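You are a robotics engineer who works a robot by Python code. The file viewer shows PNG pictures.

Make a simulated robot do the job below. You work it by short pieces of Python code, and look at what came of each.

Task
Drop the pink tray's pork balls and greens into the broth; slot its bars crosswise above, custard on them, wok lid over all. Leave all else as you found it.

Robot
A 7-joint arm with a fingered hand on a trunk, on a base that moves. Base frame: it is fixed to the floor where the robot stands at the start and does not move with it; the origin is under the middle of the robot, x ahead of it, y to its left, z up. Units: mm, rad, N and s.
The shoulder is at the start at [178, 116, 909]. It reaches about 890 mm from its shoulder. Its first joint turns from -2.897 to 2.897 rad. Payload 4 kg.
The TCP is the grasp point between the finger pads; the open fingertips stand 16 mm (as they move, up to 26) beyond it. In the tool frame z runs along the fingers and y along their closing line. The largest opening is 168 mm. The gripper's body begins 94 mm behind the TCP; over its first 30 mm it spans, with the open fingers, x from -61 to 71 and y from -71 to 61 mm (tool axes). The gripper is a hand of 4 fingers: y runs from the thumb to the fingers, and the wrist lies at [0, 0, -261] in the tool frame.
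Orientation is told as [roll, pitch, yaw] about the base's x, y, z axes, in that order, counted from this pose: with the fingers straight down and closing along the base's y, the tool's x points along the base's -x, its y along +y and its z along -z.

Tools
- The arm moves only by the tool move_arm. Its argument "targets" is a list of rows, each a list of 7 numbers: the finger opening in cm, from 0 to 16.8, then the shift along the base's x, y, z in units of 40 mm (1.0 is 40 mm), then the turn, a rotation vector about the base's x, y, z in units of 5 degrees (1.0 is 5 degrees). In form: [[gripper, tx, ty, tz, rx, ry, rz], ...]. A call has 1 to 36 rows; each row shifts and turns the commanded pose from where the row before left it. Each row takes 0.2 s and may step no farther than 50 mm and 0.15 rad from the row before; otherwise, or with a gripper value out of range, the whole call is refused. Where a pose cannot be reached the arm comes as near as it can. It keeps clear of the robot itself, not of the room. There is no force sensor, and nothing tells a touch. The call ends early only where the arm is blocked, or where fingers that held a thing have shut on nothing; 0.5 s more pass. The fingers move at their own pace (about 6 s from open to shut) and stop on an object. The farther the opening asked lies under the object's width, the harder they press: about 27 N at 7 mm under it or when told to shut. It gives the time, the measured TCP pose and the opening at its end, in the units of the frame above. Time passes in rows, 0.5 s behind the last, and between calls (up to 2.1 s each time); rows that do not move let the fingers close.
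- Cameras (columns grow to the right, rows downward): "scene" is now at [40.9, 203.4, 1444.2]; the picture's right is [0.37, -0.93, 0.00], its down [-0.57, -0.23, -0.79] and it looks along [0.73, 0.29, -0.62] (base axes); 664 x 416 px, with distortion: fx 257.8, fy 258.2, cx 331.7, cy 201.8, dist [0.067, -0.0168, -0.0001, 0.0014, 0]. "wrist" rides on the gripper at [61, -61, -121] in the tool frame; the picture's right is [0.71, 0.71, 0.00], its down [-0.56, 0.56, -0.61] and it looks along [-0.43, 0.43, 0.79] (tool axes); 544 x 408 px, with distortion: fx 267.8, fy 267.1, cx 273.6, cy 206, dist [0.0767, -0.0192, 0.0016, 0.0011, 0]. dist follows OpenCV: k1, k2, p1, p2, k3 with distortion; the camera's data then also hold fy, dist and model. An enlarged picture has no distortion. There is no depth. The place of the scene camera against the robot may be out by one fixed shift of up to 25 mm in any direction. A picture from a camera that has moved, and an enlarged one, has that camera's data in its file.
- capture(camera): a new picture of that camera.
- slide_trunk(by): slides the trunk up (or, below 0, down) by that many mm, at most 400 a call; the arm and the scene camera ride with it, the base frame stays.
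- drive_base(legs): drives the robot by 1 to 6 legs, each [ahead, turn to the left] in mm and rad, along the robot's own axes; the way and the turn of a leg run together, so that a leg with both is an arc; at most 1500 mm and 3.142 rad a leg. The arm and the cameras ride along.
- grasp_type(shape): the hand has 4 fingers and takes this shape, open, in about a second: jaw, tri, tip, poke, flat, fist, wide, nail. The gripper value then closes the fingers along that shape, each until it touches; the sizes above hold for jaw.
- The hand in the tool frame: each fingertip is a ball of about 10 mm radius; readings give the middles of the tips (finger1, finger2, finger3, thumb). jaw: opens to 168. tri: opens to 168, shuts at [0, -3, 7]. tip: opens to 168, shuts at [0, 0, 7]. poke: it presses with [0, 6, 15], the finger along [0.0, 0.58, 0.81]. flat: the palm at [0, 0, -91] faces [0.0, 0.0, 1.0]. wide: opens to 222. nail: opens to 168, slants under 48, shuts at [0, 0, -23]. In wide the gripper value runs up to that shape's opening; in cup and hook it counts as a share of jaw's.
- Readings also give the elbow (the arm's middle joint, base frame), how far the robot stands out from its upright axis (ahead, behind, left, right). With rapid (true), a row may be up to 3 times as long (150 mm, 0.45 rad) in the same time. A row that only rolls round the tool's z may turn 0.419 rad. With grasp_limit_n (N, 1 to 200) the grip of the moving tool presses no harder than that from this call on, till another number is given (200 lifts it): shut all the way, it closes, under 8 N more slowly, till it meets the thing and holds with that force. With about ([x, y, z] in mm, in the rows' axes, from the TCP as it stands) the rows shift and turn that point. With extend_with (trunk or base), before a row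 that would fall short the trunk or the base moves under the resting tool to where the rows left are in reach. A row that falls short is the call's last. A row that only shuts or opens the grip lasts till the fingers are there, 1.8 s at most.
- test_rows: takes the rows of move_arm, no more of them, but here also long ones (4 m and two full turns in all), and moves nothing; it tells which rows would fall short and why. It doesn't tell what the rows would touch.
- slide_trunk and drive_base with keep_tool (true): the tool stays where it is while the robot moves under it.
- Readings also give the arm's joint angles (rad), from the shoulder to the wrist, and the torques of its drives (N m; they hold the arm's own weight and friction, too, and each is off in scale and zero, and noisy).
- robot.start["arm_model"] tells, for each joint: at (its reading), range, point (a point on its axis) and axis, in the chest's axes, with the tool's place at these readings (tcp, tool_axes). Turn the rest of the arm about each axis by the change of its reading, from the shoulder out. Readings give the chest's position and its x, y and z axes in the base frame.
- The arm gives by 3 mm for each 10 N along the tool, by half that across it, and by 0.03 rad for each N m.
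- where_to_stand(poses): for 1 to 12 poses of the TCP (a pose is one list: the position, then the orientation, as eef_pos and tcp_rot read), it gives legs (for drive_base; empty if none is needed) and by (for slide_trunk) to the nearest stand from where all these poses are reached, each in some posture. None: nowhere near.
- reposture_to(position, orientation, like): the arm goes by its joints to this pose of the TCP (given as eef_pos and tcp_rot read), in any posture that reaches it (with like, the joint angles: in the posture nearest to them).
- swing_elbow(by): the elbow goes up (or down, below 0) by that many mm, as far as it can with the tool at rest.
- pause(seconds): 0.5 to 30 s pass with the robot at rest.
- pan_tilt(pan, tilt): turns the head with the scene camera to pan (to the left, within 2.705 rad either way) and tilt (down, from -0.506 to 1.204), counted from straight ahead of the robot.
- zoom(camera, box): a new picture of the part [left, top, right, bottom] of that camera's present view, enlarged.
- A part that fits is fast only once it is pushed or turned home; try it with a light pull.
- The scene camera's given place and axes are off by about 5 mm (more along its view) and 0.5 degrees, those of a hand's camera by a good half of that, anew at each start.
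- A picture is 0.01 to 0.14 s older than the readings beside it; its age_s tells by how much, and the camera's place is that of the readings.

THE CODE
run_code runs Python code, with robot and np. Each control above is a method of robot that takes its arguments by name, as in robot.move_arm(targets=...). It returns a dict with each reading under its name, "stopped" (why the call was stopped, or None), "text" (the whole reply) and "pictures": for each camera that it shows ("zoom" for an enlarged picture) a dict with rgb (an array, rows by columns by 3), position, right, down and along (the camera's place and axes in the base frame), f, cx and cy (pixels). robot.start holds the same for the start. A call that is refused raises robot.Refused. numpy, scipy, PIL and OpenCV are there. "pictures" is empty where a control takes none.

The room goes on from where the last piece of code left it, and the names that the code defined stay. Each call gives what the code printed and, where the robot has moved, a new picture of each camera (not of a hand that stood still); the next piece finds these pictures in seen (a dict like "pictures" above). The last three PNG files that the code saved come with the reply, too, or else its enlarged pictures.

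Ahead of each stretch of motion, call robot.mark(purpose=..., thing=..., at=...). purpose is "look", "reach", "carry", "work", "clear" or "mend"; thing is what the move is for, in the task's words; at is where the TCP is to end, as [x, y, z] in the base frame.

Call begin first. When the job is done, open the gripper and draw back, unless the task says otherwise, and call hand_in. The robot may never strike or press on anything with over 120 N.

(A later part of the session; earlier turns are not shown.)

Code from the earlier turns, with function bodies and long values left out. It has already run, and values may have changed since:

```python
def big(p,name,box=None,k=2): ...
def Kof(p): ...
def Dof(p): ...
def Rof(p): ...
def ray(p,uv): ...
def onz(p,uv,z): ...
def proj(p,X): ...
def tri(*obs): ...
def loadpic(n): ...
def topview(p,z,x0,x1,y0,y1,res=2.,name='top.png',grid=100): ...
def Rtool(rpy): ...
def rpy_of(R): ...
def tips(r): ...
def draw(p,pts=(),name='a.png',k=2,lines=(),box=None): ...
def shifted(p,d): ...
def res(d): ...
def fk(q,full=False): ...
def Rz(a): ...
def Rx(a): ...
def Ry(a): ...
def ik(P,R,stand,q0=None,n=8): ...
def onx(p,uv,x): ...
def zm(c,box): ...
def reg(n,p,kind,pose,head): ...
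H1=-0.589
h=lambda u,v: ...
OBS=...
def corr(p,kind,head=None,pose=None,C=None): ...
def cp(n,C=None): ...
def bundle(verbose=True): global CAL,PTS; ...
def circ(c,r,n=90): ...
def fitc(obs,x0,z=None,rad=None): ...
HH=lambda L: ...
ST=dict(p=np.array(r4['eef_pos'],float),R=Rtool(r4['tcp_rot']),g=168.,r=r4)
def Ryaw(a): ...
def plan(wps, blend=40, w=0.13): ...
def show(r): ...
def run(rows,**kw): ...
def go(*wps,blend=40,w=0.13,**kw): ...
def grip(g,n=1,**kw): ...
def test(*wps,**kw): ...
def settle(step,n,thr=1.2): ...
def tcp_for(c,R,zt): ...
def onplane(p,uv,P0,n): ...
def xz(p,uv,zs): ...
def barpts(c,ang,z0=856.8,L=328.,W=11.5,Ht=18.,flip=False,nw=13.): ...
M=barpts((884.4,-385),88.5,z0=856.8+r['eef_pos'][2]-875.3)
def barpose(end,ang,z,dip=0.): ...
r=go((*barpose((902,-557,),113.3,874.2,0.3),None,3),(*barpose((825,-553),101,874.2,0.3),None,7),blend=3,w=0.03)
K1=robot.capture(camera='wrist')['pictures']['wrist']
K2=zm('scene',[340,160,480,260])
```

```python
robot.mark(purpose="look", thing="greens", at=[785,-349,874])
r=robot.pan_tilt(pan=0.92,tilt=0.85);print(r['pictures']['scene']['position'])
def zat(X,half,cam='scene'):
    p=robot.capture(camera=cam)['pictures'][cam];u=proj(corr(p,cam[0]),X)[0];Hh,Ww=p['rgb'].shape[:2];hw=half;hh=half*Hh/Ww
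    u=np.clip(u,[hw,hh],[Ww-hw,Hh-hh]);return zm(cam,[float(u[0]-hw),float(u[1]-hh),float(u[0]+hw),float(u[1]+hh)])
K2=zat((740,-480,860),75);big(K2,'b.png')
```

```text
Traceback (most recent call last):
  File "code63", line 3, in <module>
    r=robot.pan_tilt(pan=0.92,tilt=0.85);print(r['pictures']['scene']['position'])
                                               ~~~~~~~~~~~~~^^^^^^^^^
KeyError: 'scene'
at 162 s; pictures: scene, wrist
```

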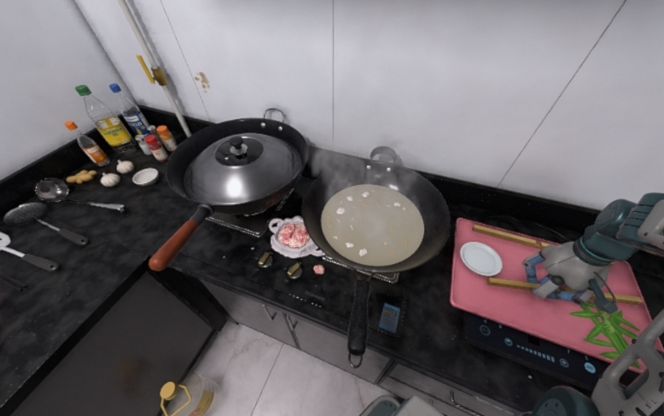

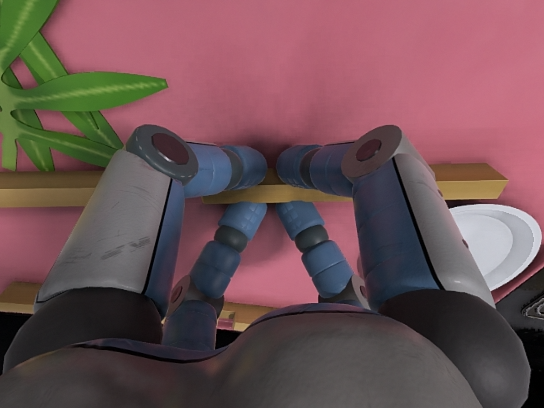

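```python
def zat(X,half,cam='scene'):
    p=robot.capture(camera=cam)['pictures'][cam];u=proj(corr(p,cam[0]),X)[0];Hh,Ww=p['rgb'].shape[:2];hw=half;hh=half*Hh/Ww
    u=np.clip(u,[hw,hh],[Ww-hw,Hh-hh]);return zm(cam,[float(u[0]-hw),float(u[1]-hh),float(u[0]+hw),float(u[1]+hh)])
L1=zm('scene',[150,100,330,230]);L2=zm('scene',[270,140,480,290]);reg('L1',L1,'s','s5',H1);reg('L2',L2,'s','s5',H1)
K2=zat((740,-480,860),75);big(K2,'a.png')
r=go((*barpose((765,-551),91.5,874.4,0.3),None,7),w=0.03)
K2=zat((720,-480,860),75);big(K2,'b.png')
```

```text
t 164.4 stop None pos [758.4, -343.2, 873.7] err [-1.1 -0.4 -0.7] roterr [-0.14  0.08  0.2 ] open 21.5 
 tips [[16.8, -0.6, 5.8], [0.4, 17.1, 5.7], [-17.6, -0.3, 5.8], [0.1, -16.9, 5.1]] 
 q [-0.276, 0.01, 0.375, 2.033, -0.003, 0.731, -1.126] tq [0.21, -0.02, -8.84, -4.5, 0.24, 0.18, 0.09] chest [221.0, -149.0, 1094.6]
at 165 s; pictures: scene, wrist, a.png, b.png
```

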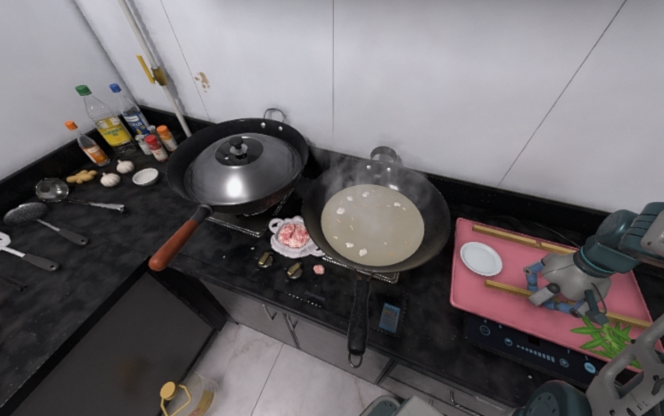

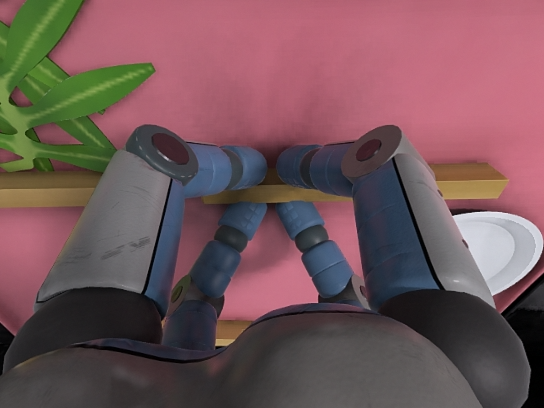

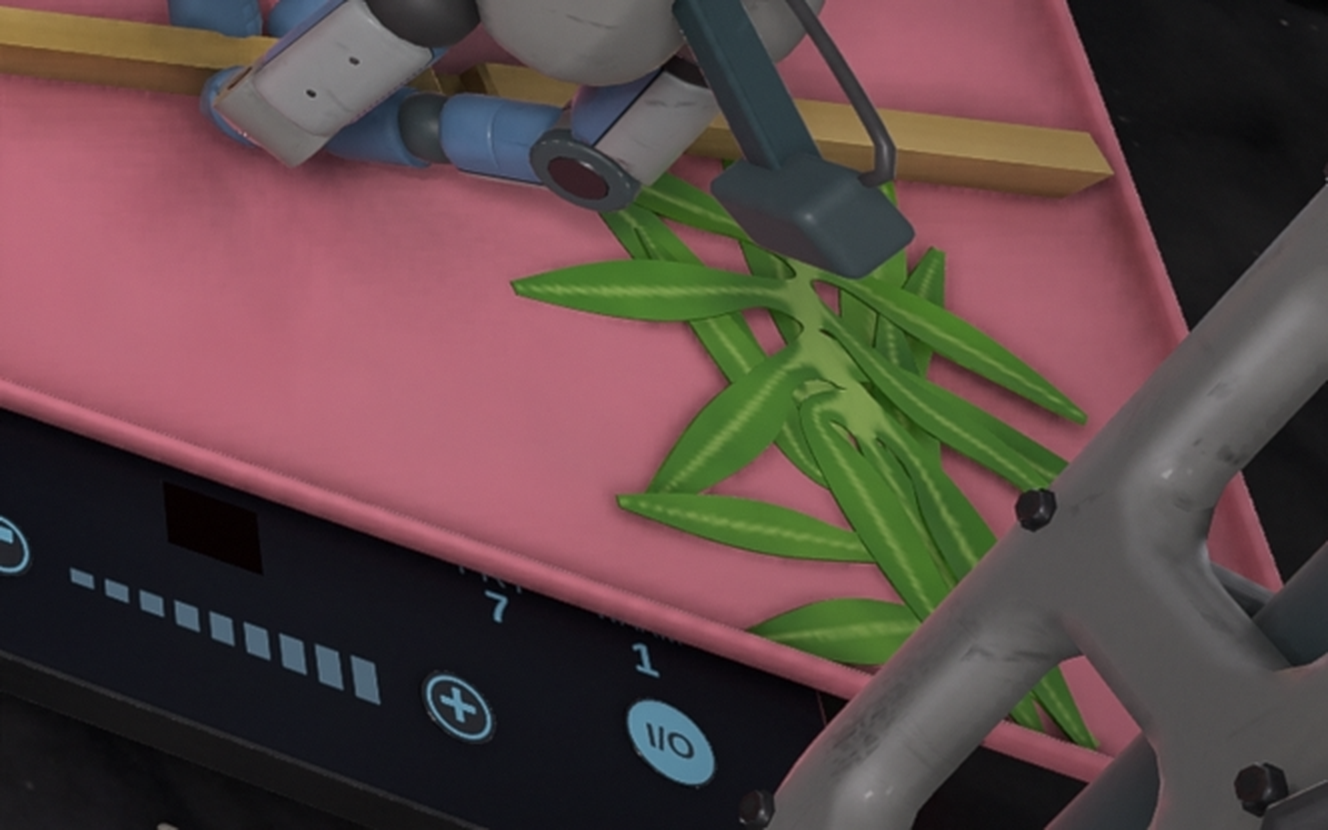

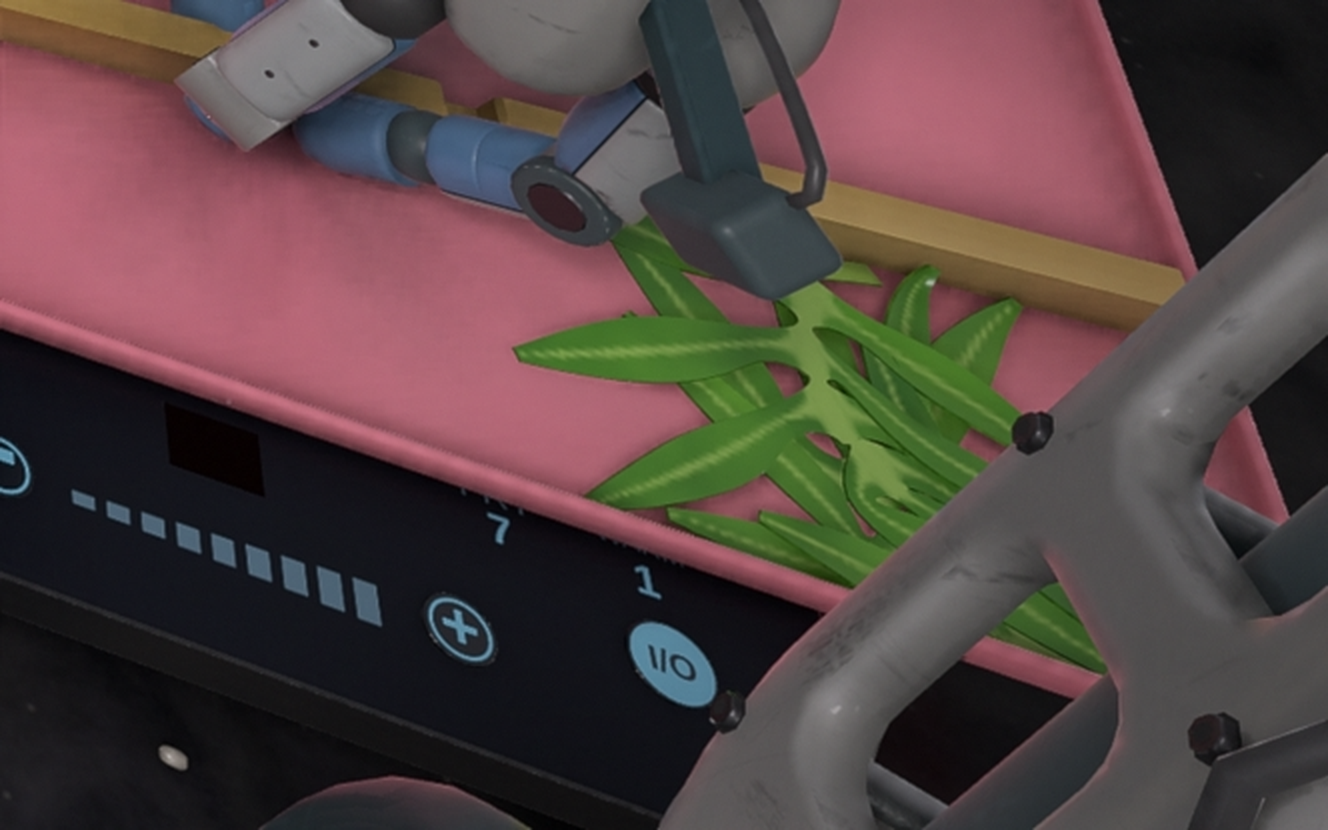

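```python
r=go((*barpose((698,-549.5),87,874.4,0.3),None,6),w=0.03)
K2=zat((700,-470,860),70);big(K2,'b.png')
K1=zm('wrist',[0,60,200,210]);big(K1,'a.png')
```

```text
t 167.2 stop None pos [708.1, -342.2, 873.9] err [-0.8 -0.7 -0.5] roterr [0.03 0.08 0.23] open 21.4 
 tips [[16.8, -0.6, 5.8], [0.4, 17.1, 5.7], [-17.6, -0.3, 5.8], [0.1, -16.9, 5.1]] 
 q [-0.257, 0.033, 0.239, 2.243, -0.007, 0.661, -1.086] tq [0.54, 0.11, -6.77, -4.68, 0.13, 0.45, 0.03] chest [220.9, -149.1, 1094.6]
at 167 s; pictures: scene, wrist, b.png, a.png
```

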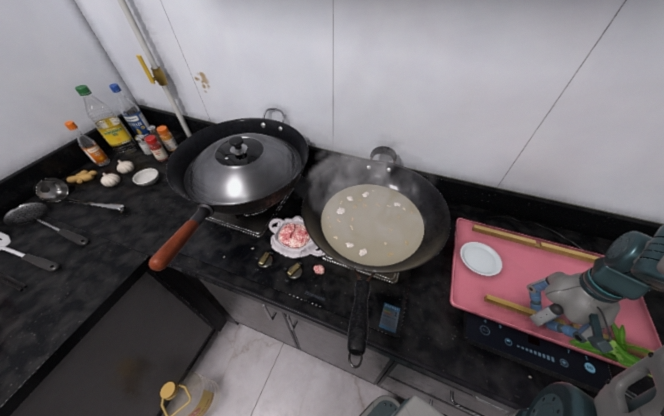

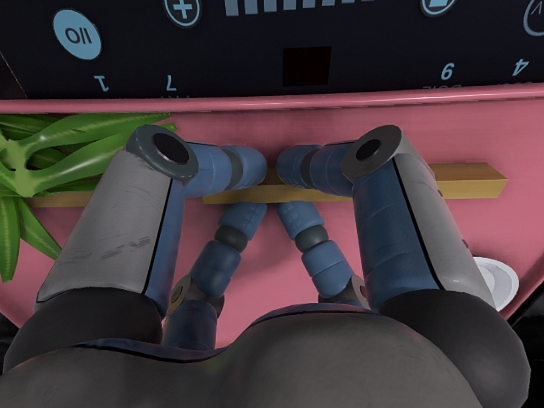

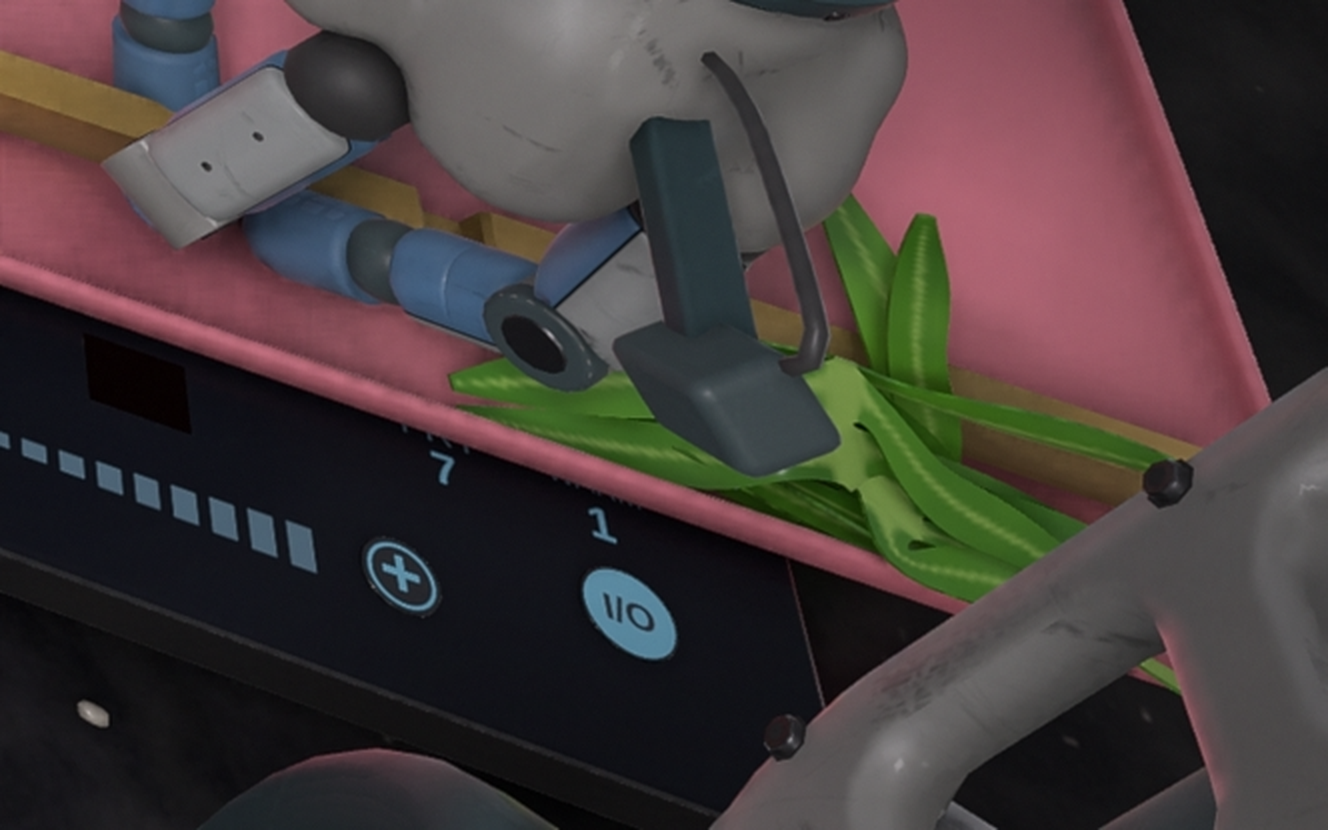

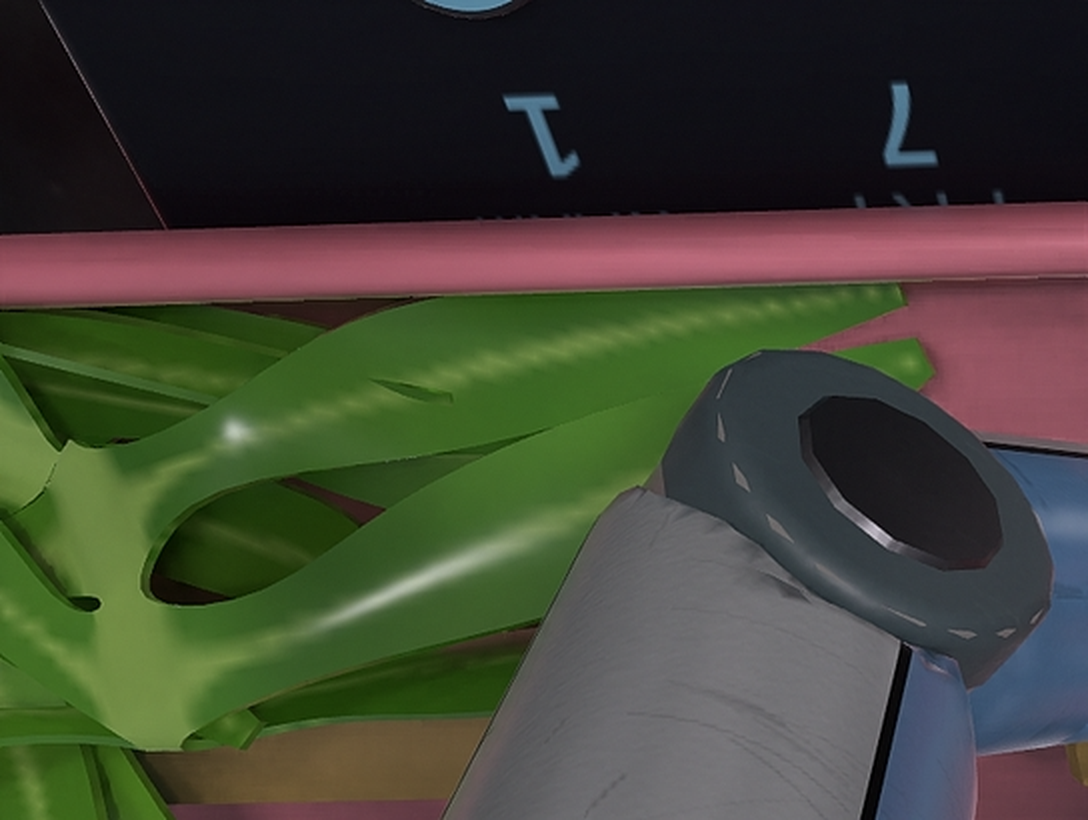

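```python
robot.mark(purpose="clear", thing="front bar", at=[708,-342,920])
r=grip(31,2)
K2=zat((700,-470,860),70);big(K2,'b.png')
```

```text
t 168.4 stop None pos [708.0, -342.2, 873.8] err [-0.9 -0.7 -0.6] roterr [0.2  0.15 0.11] open 30.5 
 tips [[22.7, -0.1, 5.6], [0.3, 22.1, 6.0], [-23.2, 0.5, 6.0], [-0.1, -21.5, 4.9]] 
 q [-0.257, 0.033, 0.241, 2.241, -0.009, 0.663, -1.084] tq [0.44, 0.09, -7.05, -4.83, 0.03, 0.06, -0.04] chest [220.9, -149.1, 1094.6]
at 168 s; pictures: scene, wrist, b.png
```

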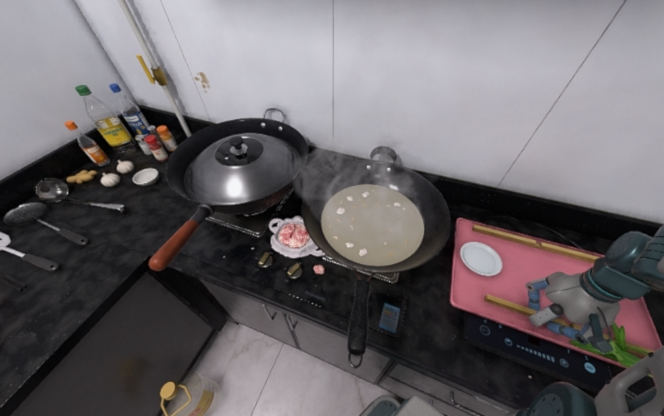

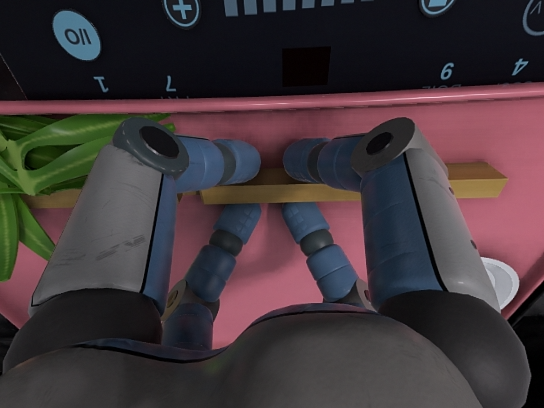

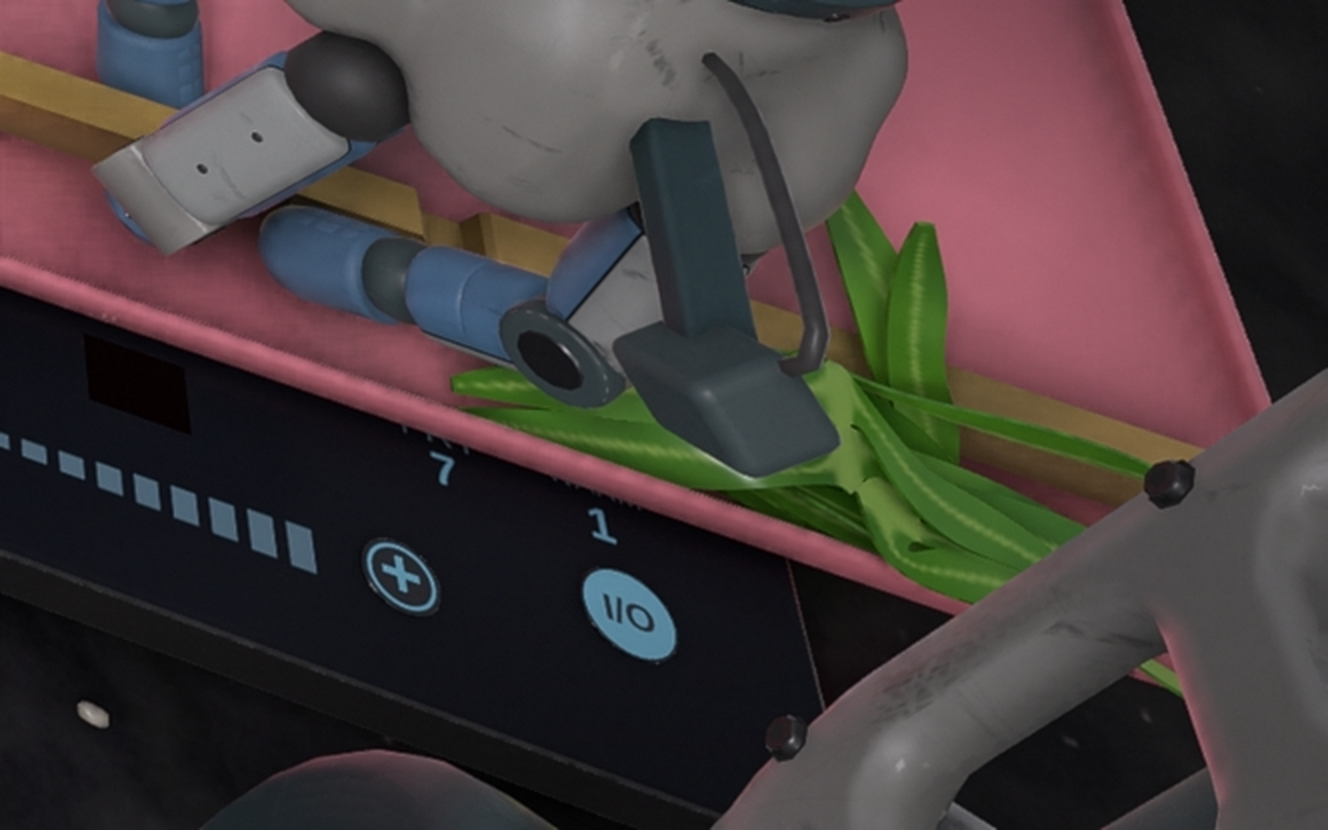

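```python
robot.mark(purpose="reach", thing="greens", at=[690,-482,890])
r=go(((708.5,-342,905),None,None,12),((700,-375,960),Ryaw(-48),110,22),blend=15)
M1=zat((690,-485,875),50);M2=zm('wrist',[90,50,290,200]);big(M1,'a.png');big(M2,'b.png');reg('M1',M1,'s','s5',H1);reg('M2',M2,'w','w19',H1)
r=go(((692,-482,950),None,None,25))
M3=zm('wrist',[130,20,420,238]);big(M3,'c.png');reg('M3',M3,'w','w20',H1)
```

```text
t 170.4 stop None pos [699.4, -376.5, 961.2] err [-0.6 -1.5  1.2] roterr [-0.09 -0.16 -0.07] open 110.5 
 tips [[64.2, -0.3, 6.8], [0.7, 63.1, 6.5], [-64.1, 0.6, 6.8], [0.0, -64.0, 7.6]] 
 q [-0.185, 0.033, 0.04, 2.135, -0.002, 0.963, -1.168] tq [0.12, -0.03, -6.37, -5.96, 0.12, 0.19, -0.04] chest [220.9, -149.2, 1094.6]
t 172.2 stop None pos [691.2, -481.7, 950.0] err [-0.8  0.3  0. ] roterr [-0.   -0.08 -0.07] open 110.4 
 tips [[64.2, -0.3, 6.8], [0.7, 63.1, 6.5], [-64.1, 0.6, 6.8], [0.0, -64.0, 7.6]] 
 q [-0.01, 0.059, 0.222, 1.943, -0.003, 0.976, -1.368] tq [0.21, -0.09, -8.09, -5.9, 0.14, -0.07, -0.03] chest [220.8, -149.1, 1094.6]
at 172 s; pictures: scene, wrist, a.png, b.png, c.png
```

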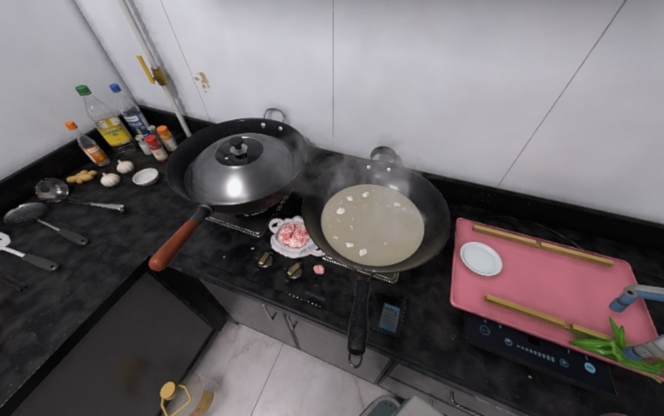

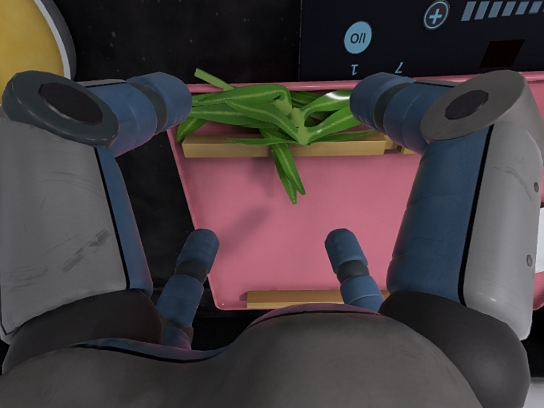

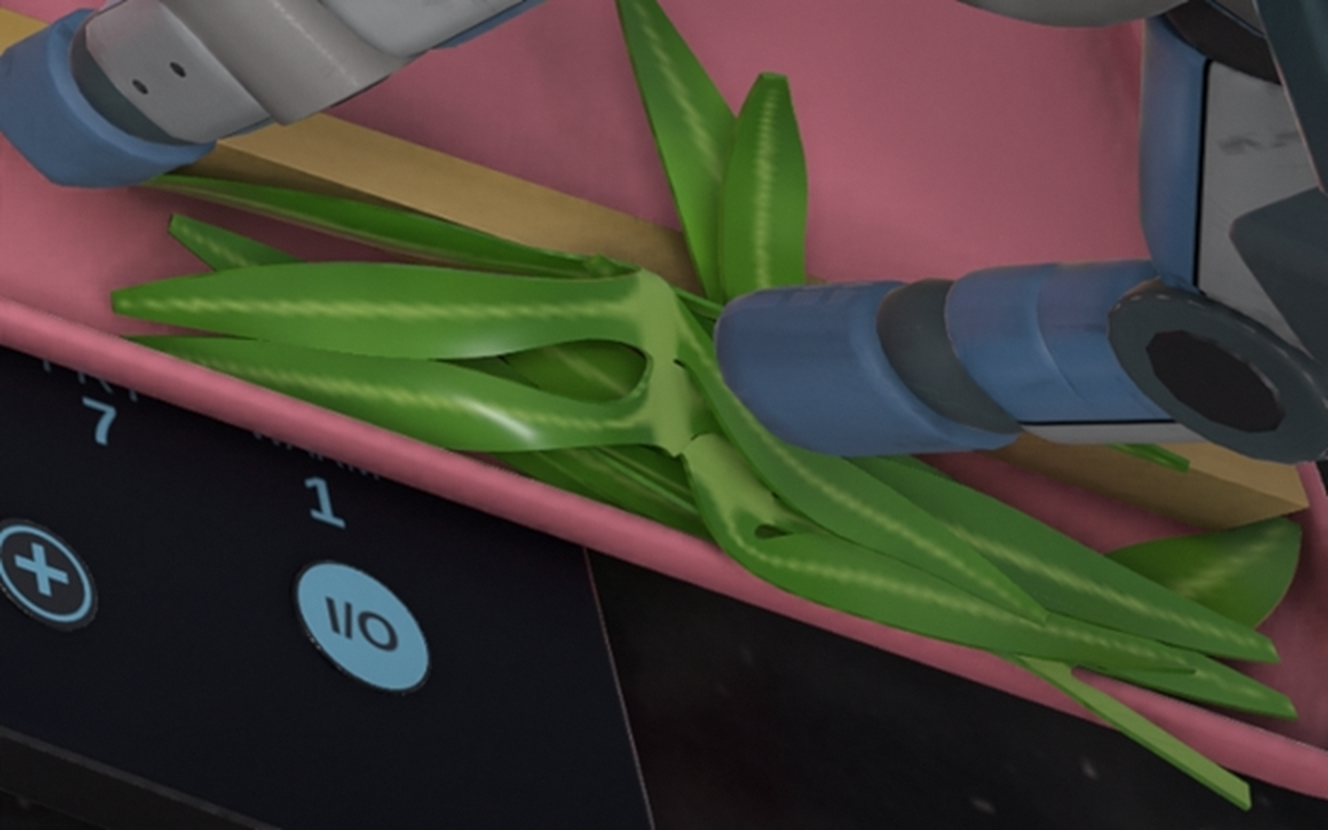

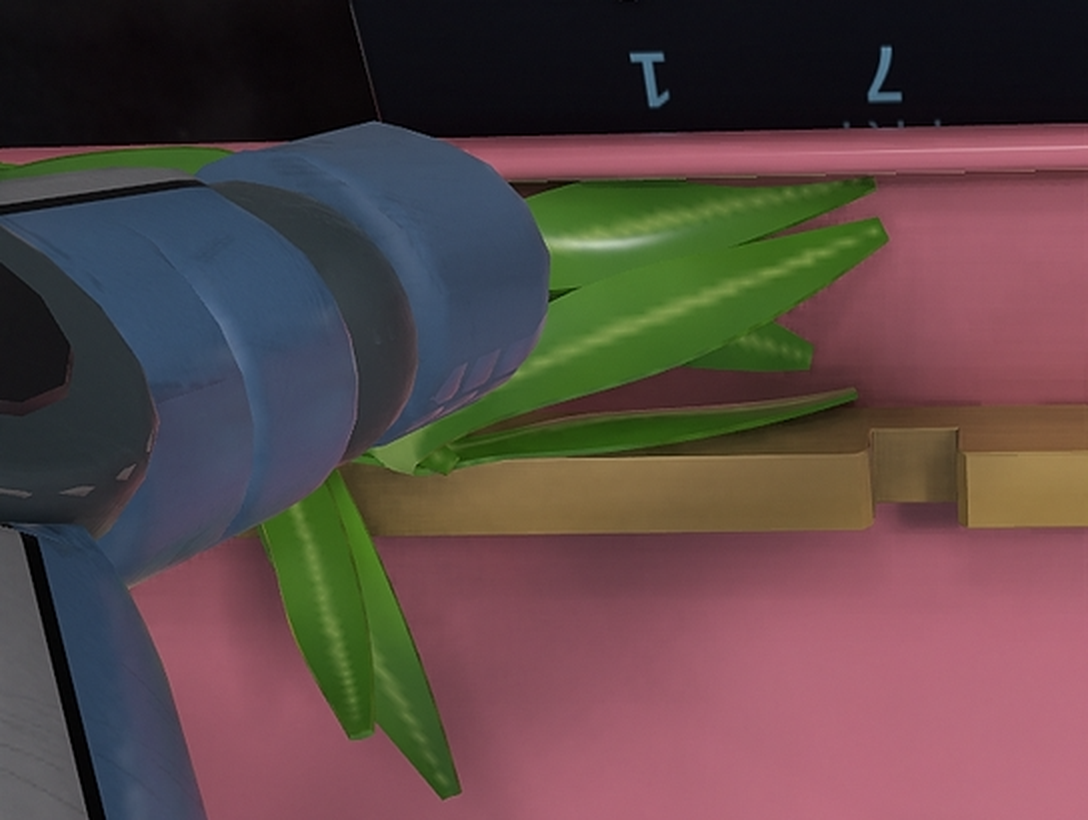

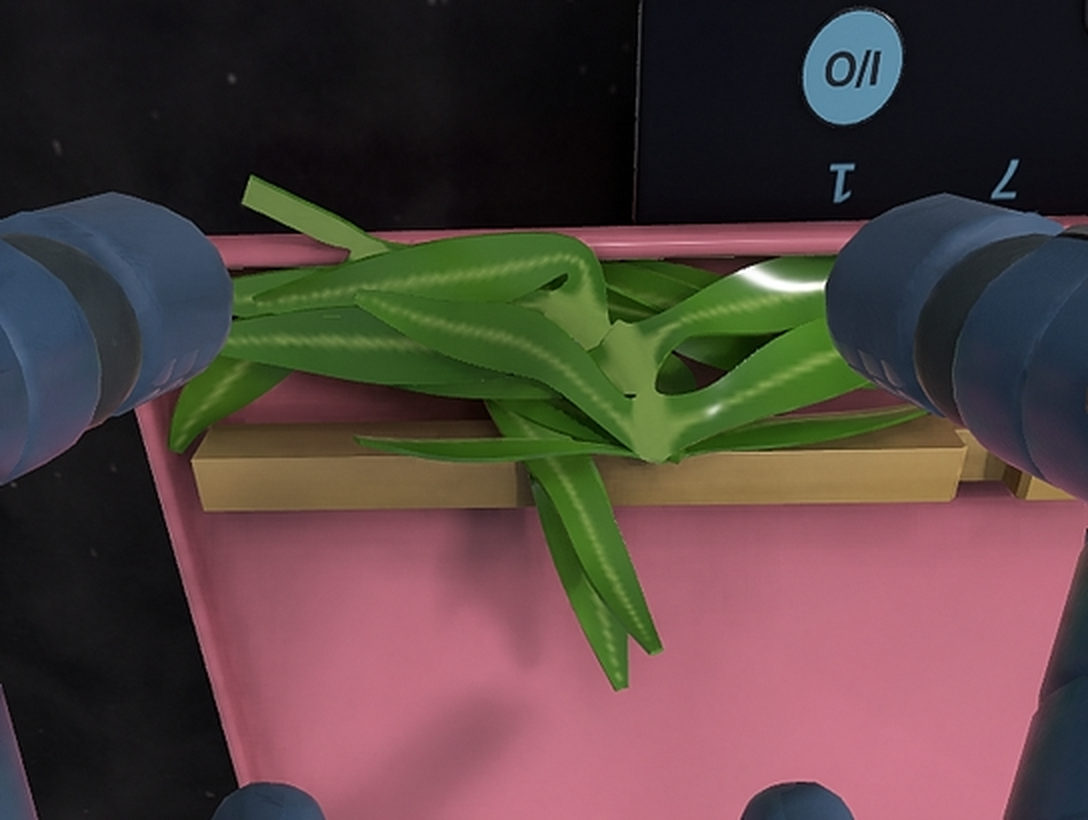

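```python
M4=zat((695,-485,880),50);reg('M4',M4,'s','s5',H1);big(M4,'a.png')
OBS['io']+= [('M1',h(362,626)),('M3',h(852,66))];OBS['d7']+=[('M1',h(100,421)),('M3',h(1007,180)),('M2',h(884,76))]
bundle(False)
for n,ob in dict(leafA=[('M1',(771,74)),('M2',(361,738)),('M3',(656,652))],leafB=[('M2',(451,797)),('M3',(621,689))],top=[('M1',(645,270)),('M2',(402,470)),('M3',(655,462))],kink=[('M1',(690,445)),('M3',(612,328))],slit=[('M1',(768,531)),('M3',(558,282))],lowstem=[('M1',(1248,797)),('M3',(247,190))],R1tip=[('M1',(1188,464)),('M3',(357,442))],R2tip=[('M1',(1043,618)),('M3',(358,297))],L2tip=[('M1',(113,302)),('M2',(884,230))],crotchL=[('M1',(647,362)),('M3',(658,382))],barRtf=[('M1',(1306,509)),('M3',(192,461))],barRtb=[('M1',(1290,460)),('M3',(203,510))],leafAroot=[('M1',(745,330)),('M3',(535,440))]).items():
    print(n,*tri(*[(cp(a),h(*b)) for a,b in ob]))
print([onz(cp('M3'),h(*u),874.8) for u in[(192,461),(203,510),(965,447),(953,500)]])
topview(cp('M3'),876,630,760,-580,-380,res=0.2,name='b.png',grid=20);
```

```text
ds [ -4.958  -2.329 -13.9  ] s [ 2.387  0.21  -4.649 -0.002  0.01   0.001] w [ 0.612  1.55   3.687 -0.001  0.001  0.001] cost 40.66298810518665
leafA [ 720.711 -459.175  914.756] [0.217 0.173 0.387]
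leafB [ 750.65  -463.983  886.48 ] [0.115 0.115]
top [ 697.907 -456.919  882.53 ] [0.221 0.225 0.033]
kink [ 675.599 -464.373  871.527] [0.388 0.388]
slit [ 666.979 -474.344  868.935] [0.004 0.004]
lowstem [ 647.082 -527.894  873.295] [0.361 0.361]
R1tip [ 681.328 -509.63   904.105] [0.079 0.079]
R2tip [ 667.96  -512.57   867.394] [0.218 0.218]
L2tip [ 675.649 -388.874  859.407] [0.11 0.11]
crotchL [ 683.939 -456.124  878.385] [0.399 0.399]
barRtf [ 694.937 -549.092  877.252] [0.364 0.364]
barRtb [ 703.552 -549.032  878.447] [1.868 1.868]
leafAroot [ 699.323 -480.313  868.76 ] [0.977 0.977]
[array([ 696.437, -550.043,  874.8  ]), array([ 707.495, -550.639,  874.8  ]), array([ 701.59 , -393.955,  874.8  ]), array([ 713.385, -394.064,  874.8  ])]
at 172 s; pictures: a.png, b.png
```

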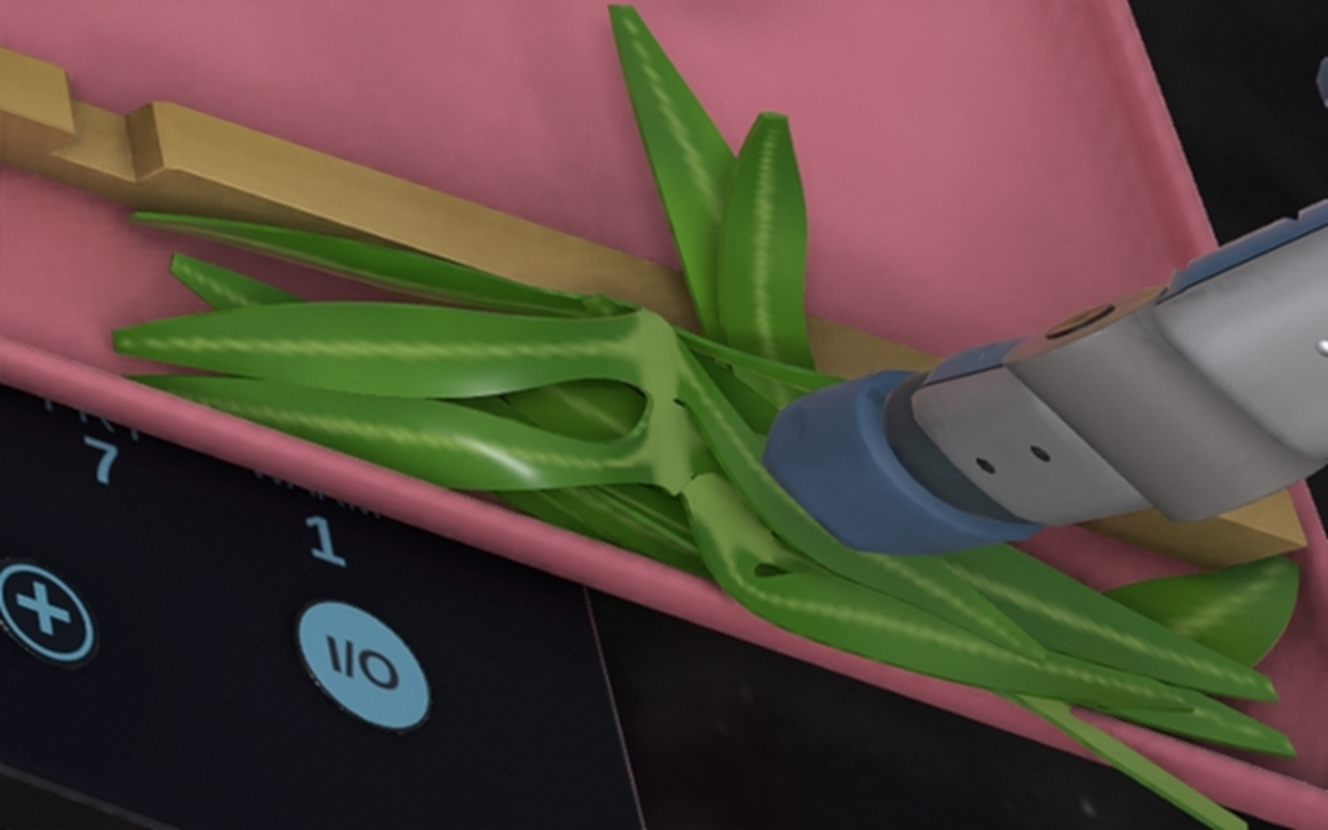

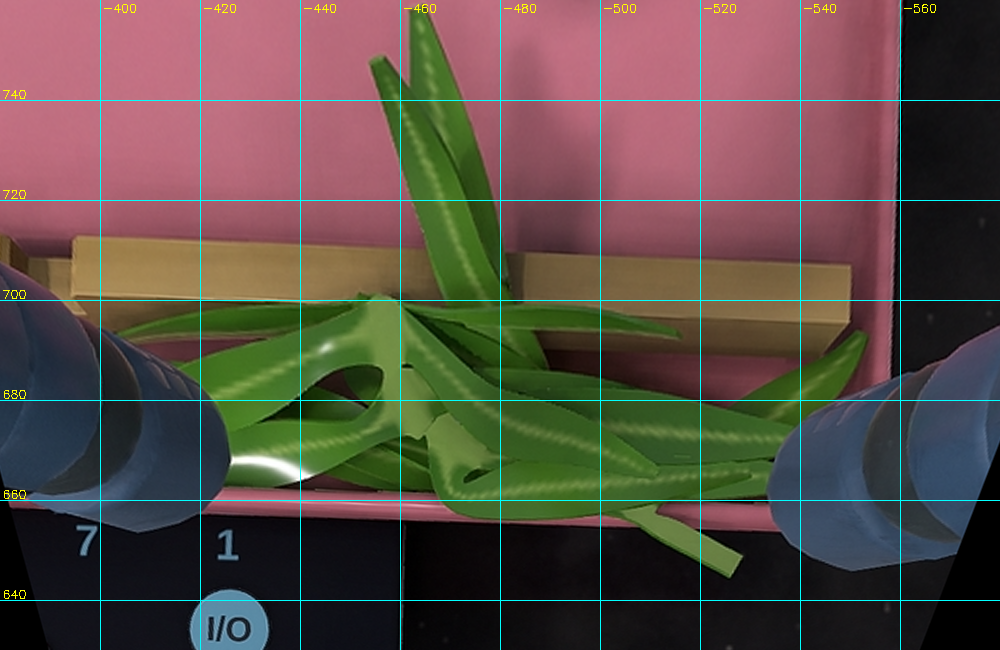

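```python
show(robot.grasp_type(shape='tip'));ST['g']=168
r=go(((690,-489,935),Ryaw(-93),40,6),w=0.1)
M5=zm('wrist',[150,60,400,248]);reg('M5',M5,'w','w21',H1);draw(cp('M5'),[(690,-489,889.5),(681.3,-509.6,904),(696,-463,872)],'a.png')
```

```text
t 173.1 stop None pos [691.5, -481.7, 950.0] err [-0.5  0.3  0. ] roterr [-0.09 -0.16 -0.07] open 168.0 
 tips [[120.7, -0.1, -8.7], [0.1, 92.7, 6.8], [-120.6, -0.2, -9.0], [0.3, -92.3, 6.9]] 
 q [-0.01, 0.059, 0.222, 1.943, -0.002, 0.974, -1.367] tq [0.4, 0.06, -8.28, -5.98, 0.05, 0.05, -0.03] chest [220.9, -149.2, 1094.6]
t 175.5 stop None pos [689.1, -487.9, 934.5] err [-0.9  1.1 -0.5] roterr [-0.12 -0.17  0.18] open 39.7 
 tips [[122.9, 0.1, -11.9], [0.8, 27.1, 5.7], [-123.3, -0.8, -11.4], [0.3, -27.9, 6.6]] 
 q [-0.101, 0.209, 0.264, 1.946, 0.0, 0.93, -0.648] tq [0.49, 0.31, -8.52, -5.52, 0.09, -0.03, -0.08] chest [220.9, -149.1, 1094.6]
at 176 s; pictures: scene, wrist, a.png
```

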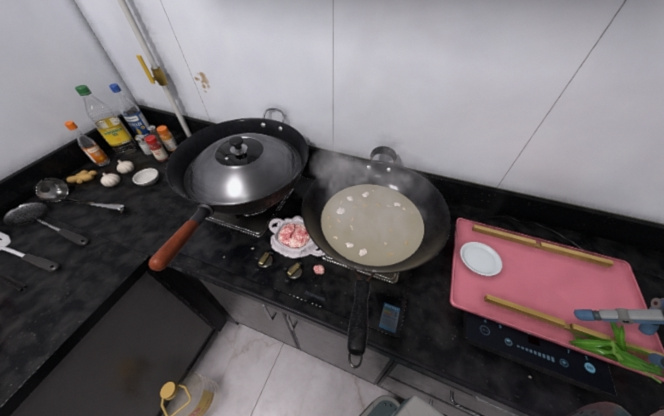

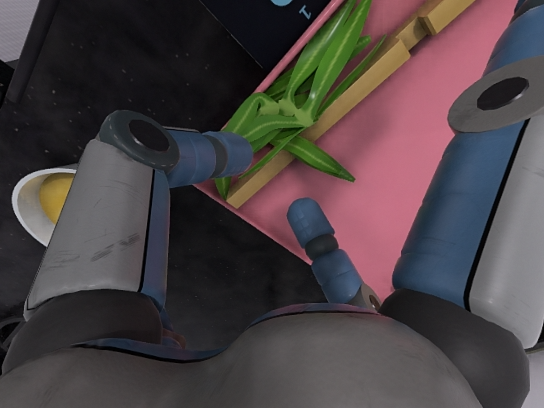

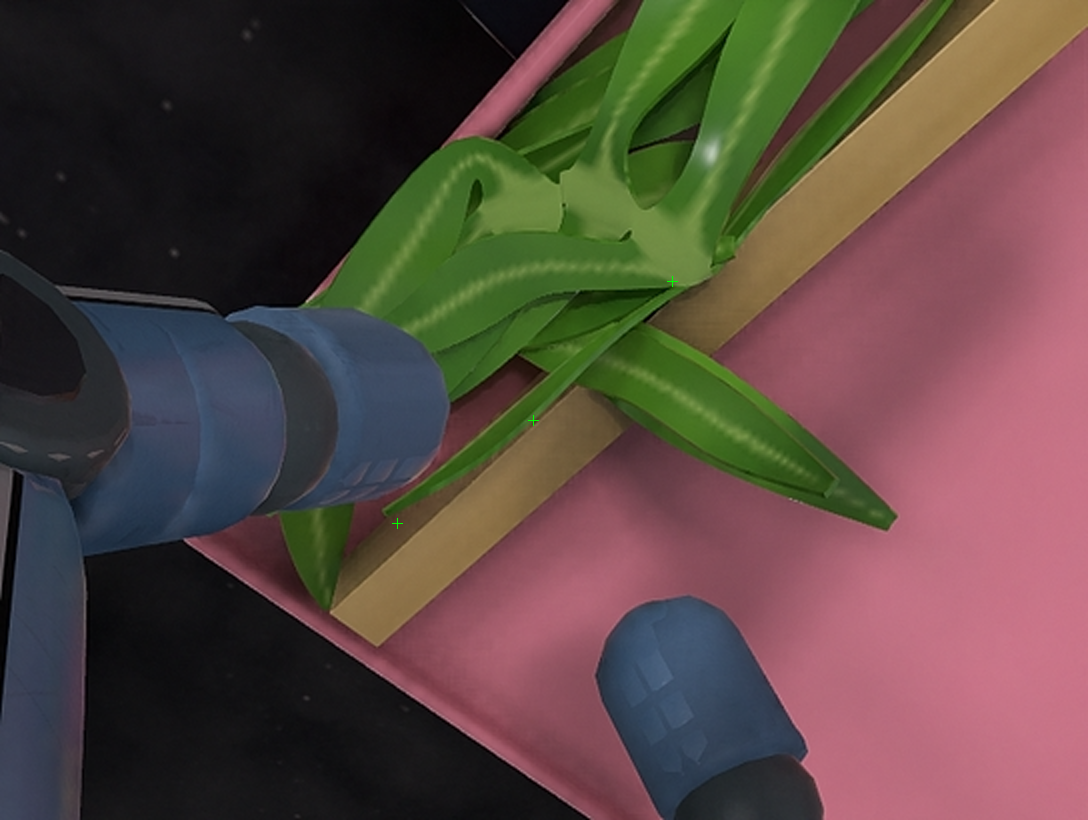

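```python
print(tri((cp('M5'),h(386,513)),(cp('M3'),h(357,442))),tri((cp('M5'),h(505,428)),(cp('M3'),h(480,450))),tri((cp('M5'),h(640,312)),(cp('M3'),h(610,449))))
r=go(((690.5,-490,895),None,36,9))
M6=zm('wrist',[150,60,400,248]);big(M6,'a.png')
r=grip(0,2,grasp_limit_n=20)
M6=zm('wrist',[150,60,400,248]);big(M6,'b.png')
M4=zat((695,-485,880),60);big(M4,'c.png')
```

```text
(array([ 679.459, -508.859,  905.8  ]), array([1.005, 1.005])) (array([ 684.975, -488.975,  899.815]), array([0.737, 0.737])) (array([ 690.271, -465.758,  890.436]), array([0.773, 0.773]))
t 177.3 stop None pos [690.9, -490.0, 894.5] err [ 0.4  0.  -0.5] roterr [-0.12 -0.11  0.24] open 35.4 
 tips [[123.9, -0.2, -13.0], [-0.1, 26.5, 7.4], [-124.3, 0.2, -12.3], [0.0, -26.5, 7.0]] 
 q [-0.099, 0.206, 0.356, 1.977, 0.0, 0.808, -0.648] tq [0.5, 0.08, -9.16, -5.38, 0.01, 0.08, -0.04] chest [220.9, -149.3, 1094.6]
t 179.2 stop None pos [690.5, -490.1, 894.6] err [ 0.  -0.1 -0.4] roterr [-0.12 -0.11  0.24] open 0.0 
 tips [[121.4, 0.3, -10.2], [0.2, 10.6, 9.5], [-122.6, 0.6, -11.4], [-0.2, -7.5, 9.0]] 
 q [-0.099, 0.206, 0.354, 1.977, 0.0, 0.808, -0.648] tq [0.39, 0.11, -8.29, -5.06, 0.06, 0.17, -0.01] chest [220.9, -149.2, 1094.6]
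at 182 s; pictures: scene, wrist, a.png, b.png, c.png
```

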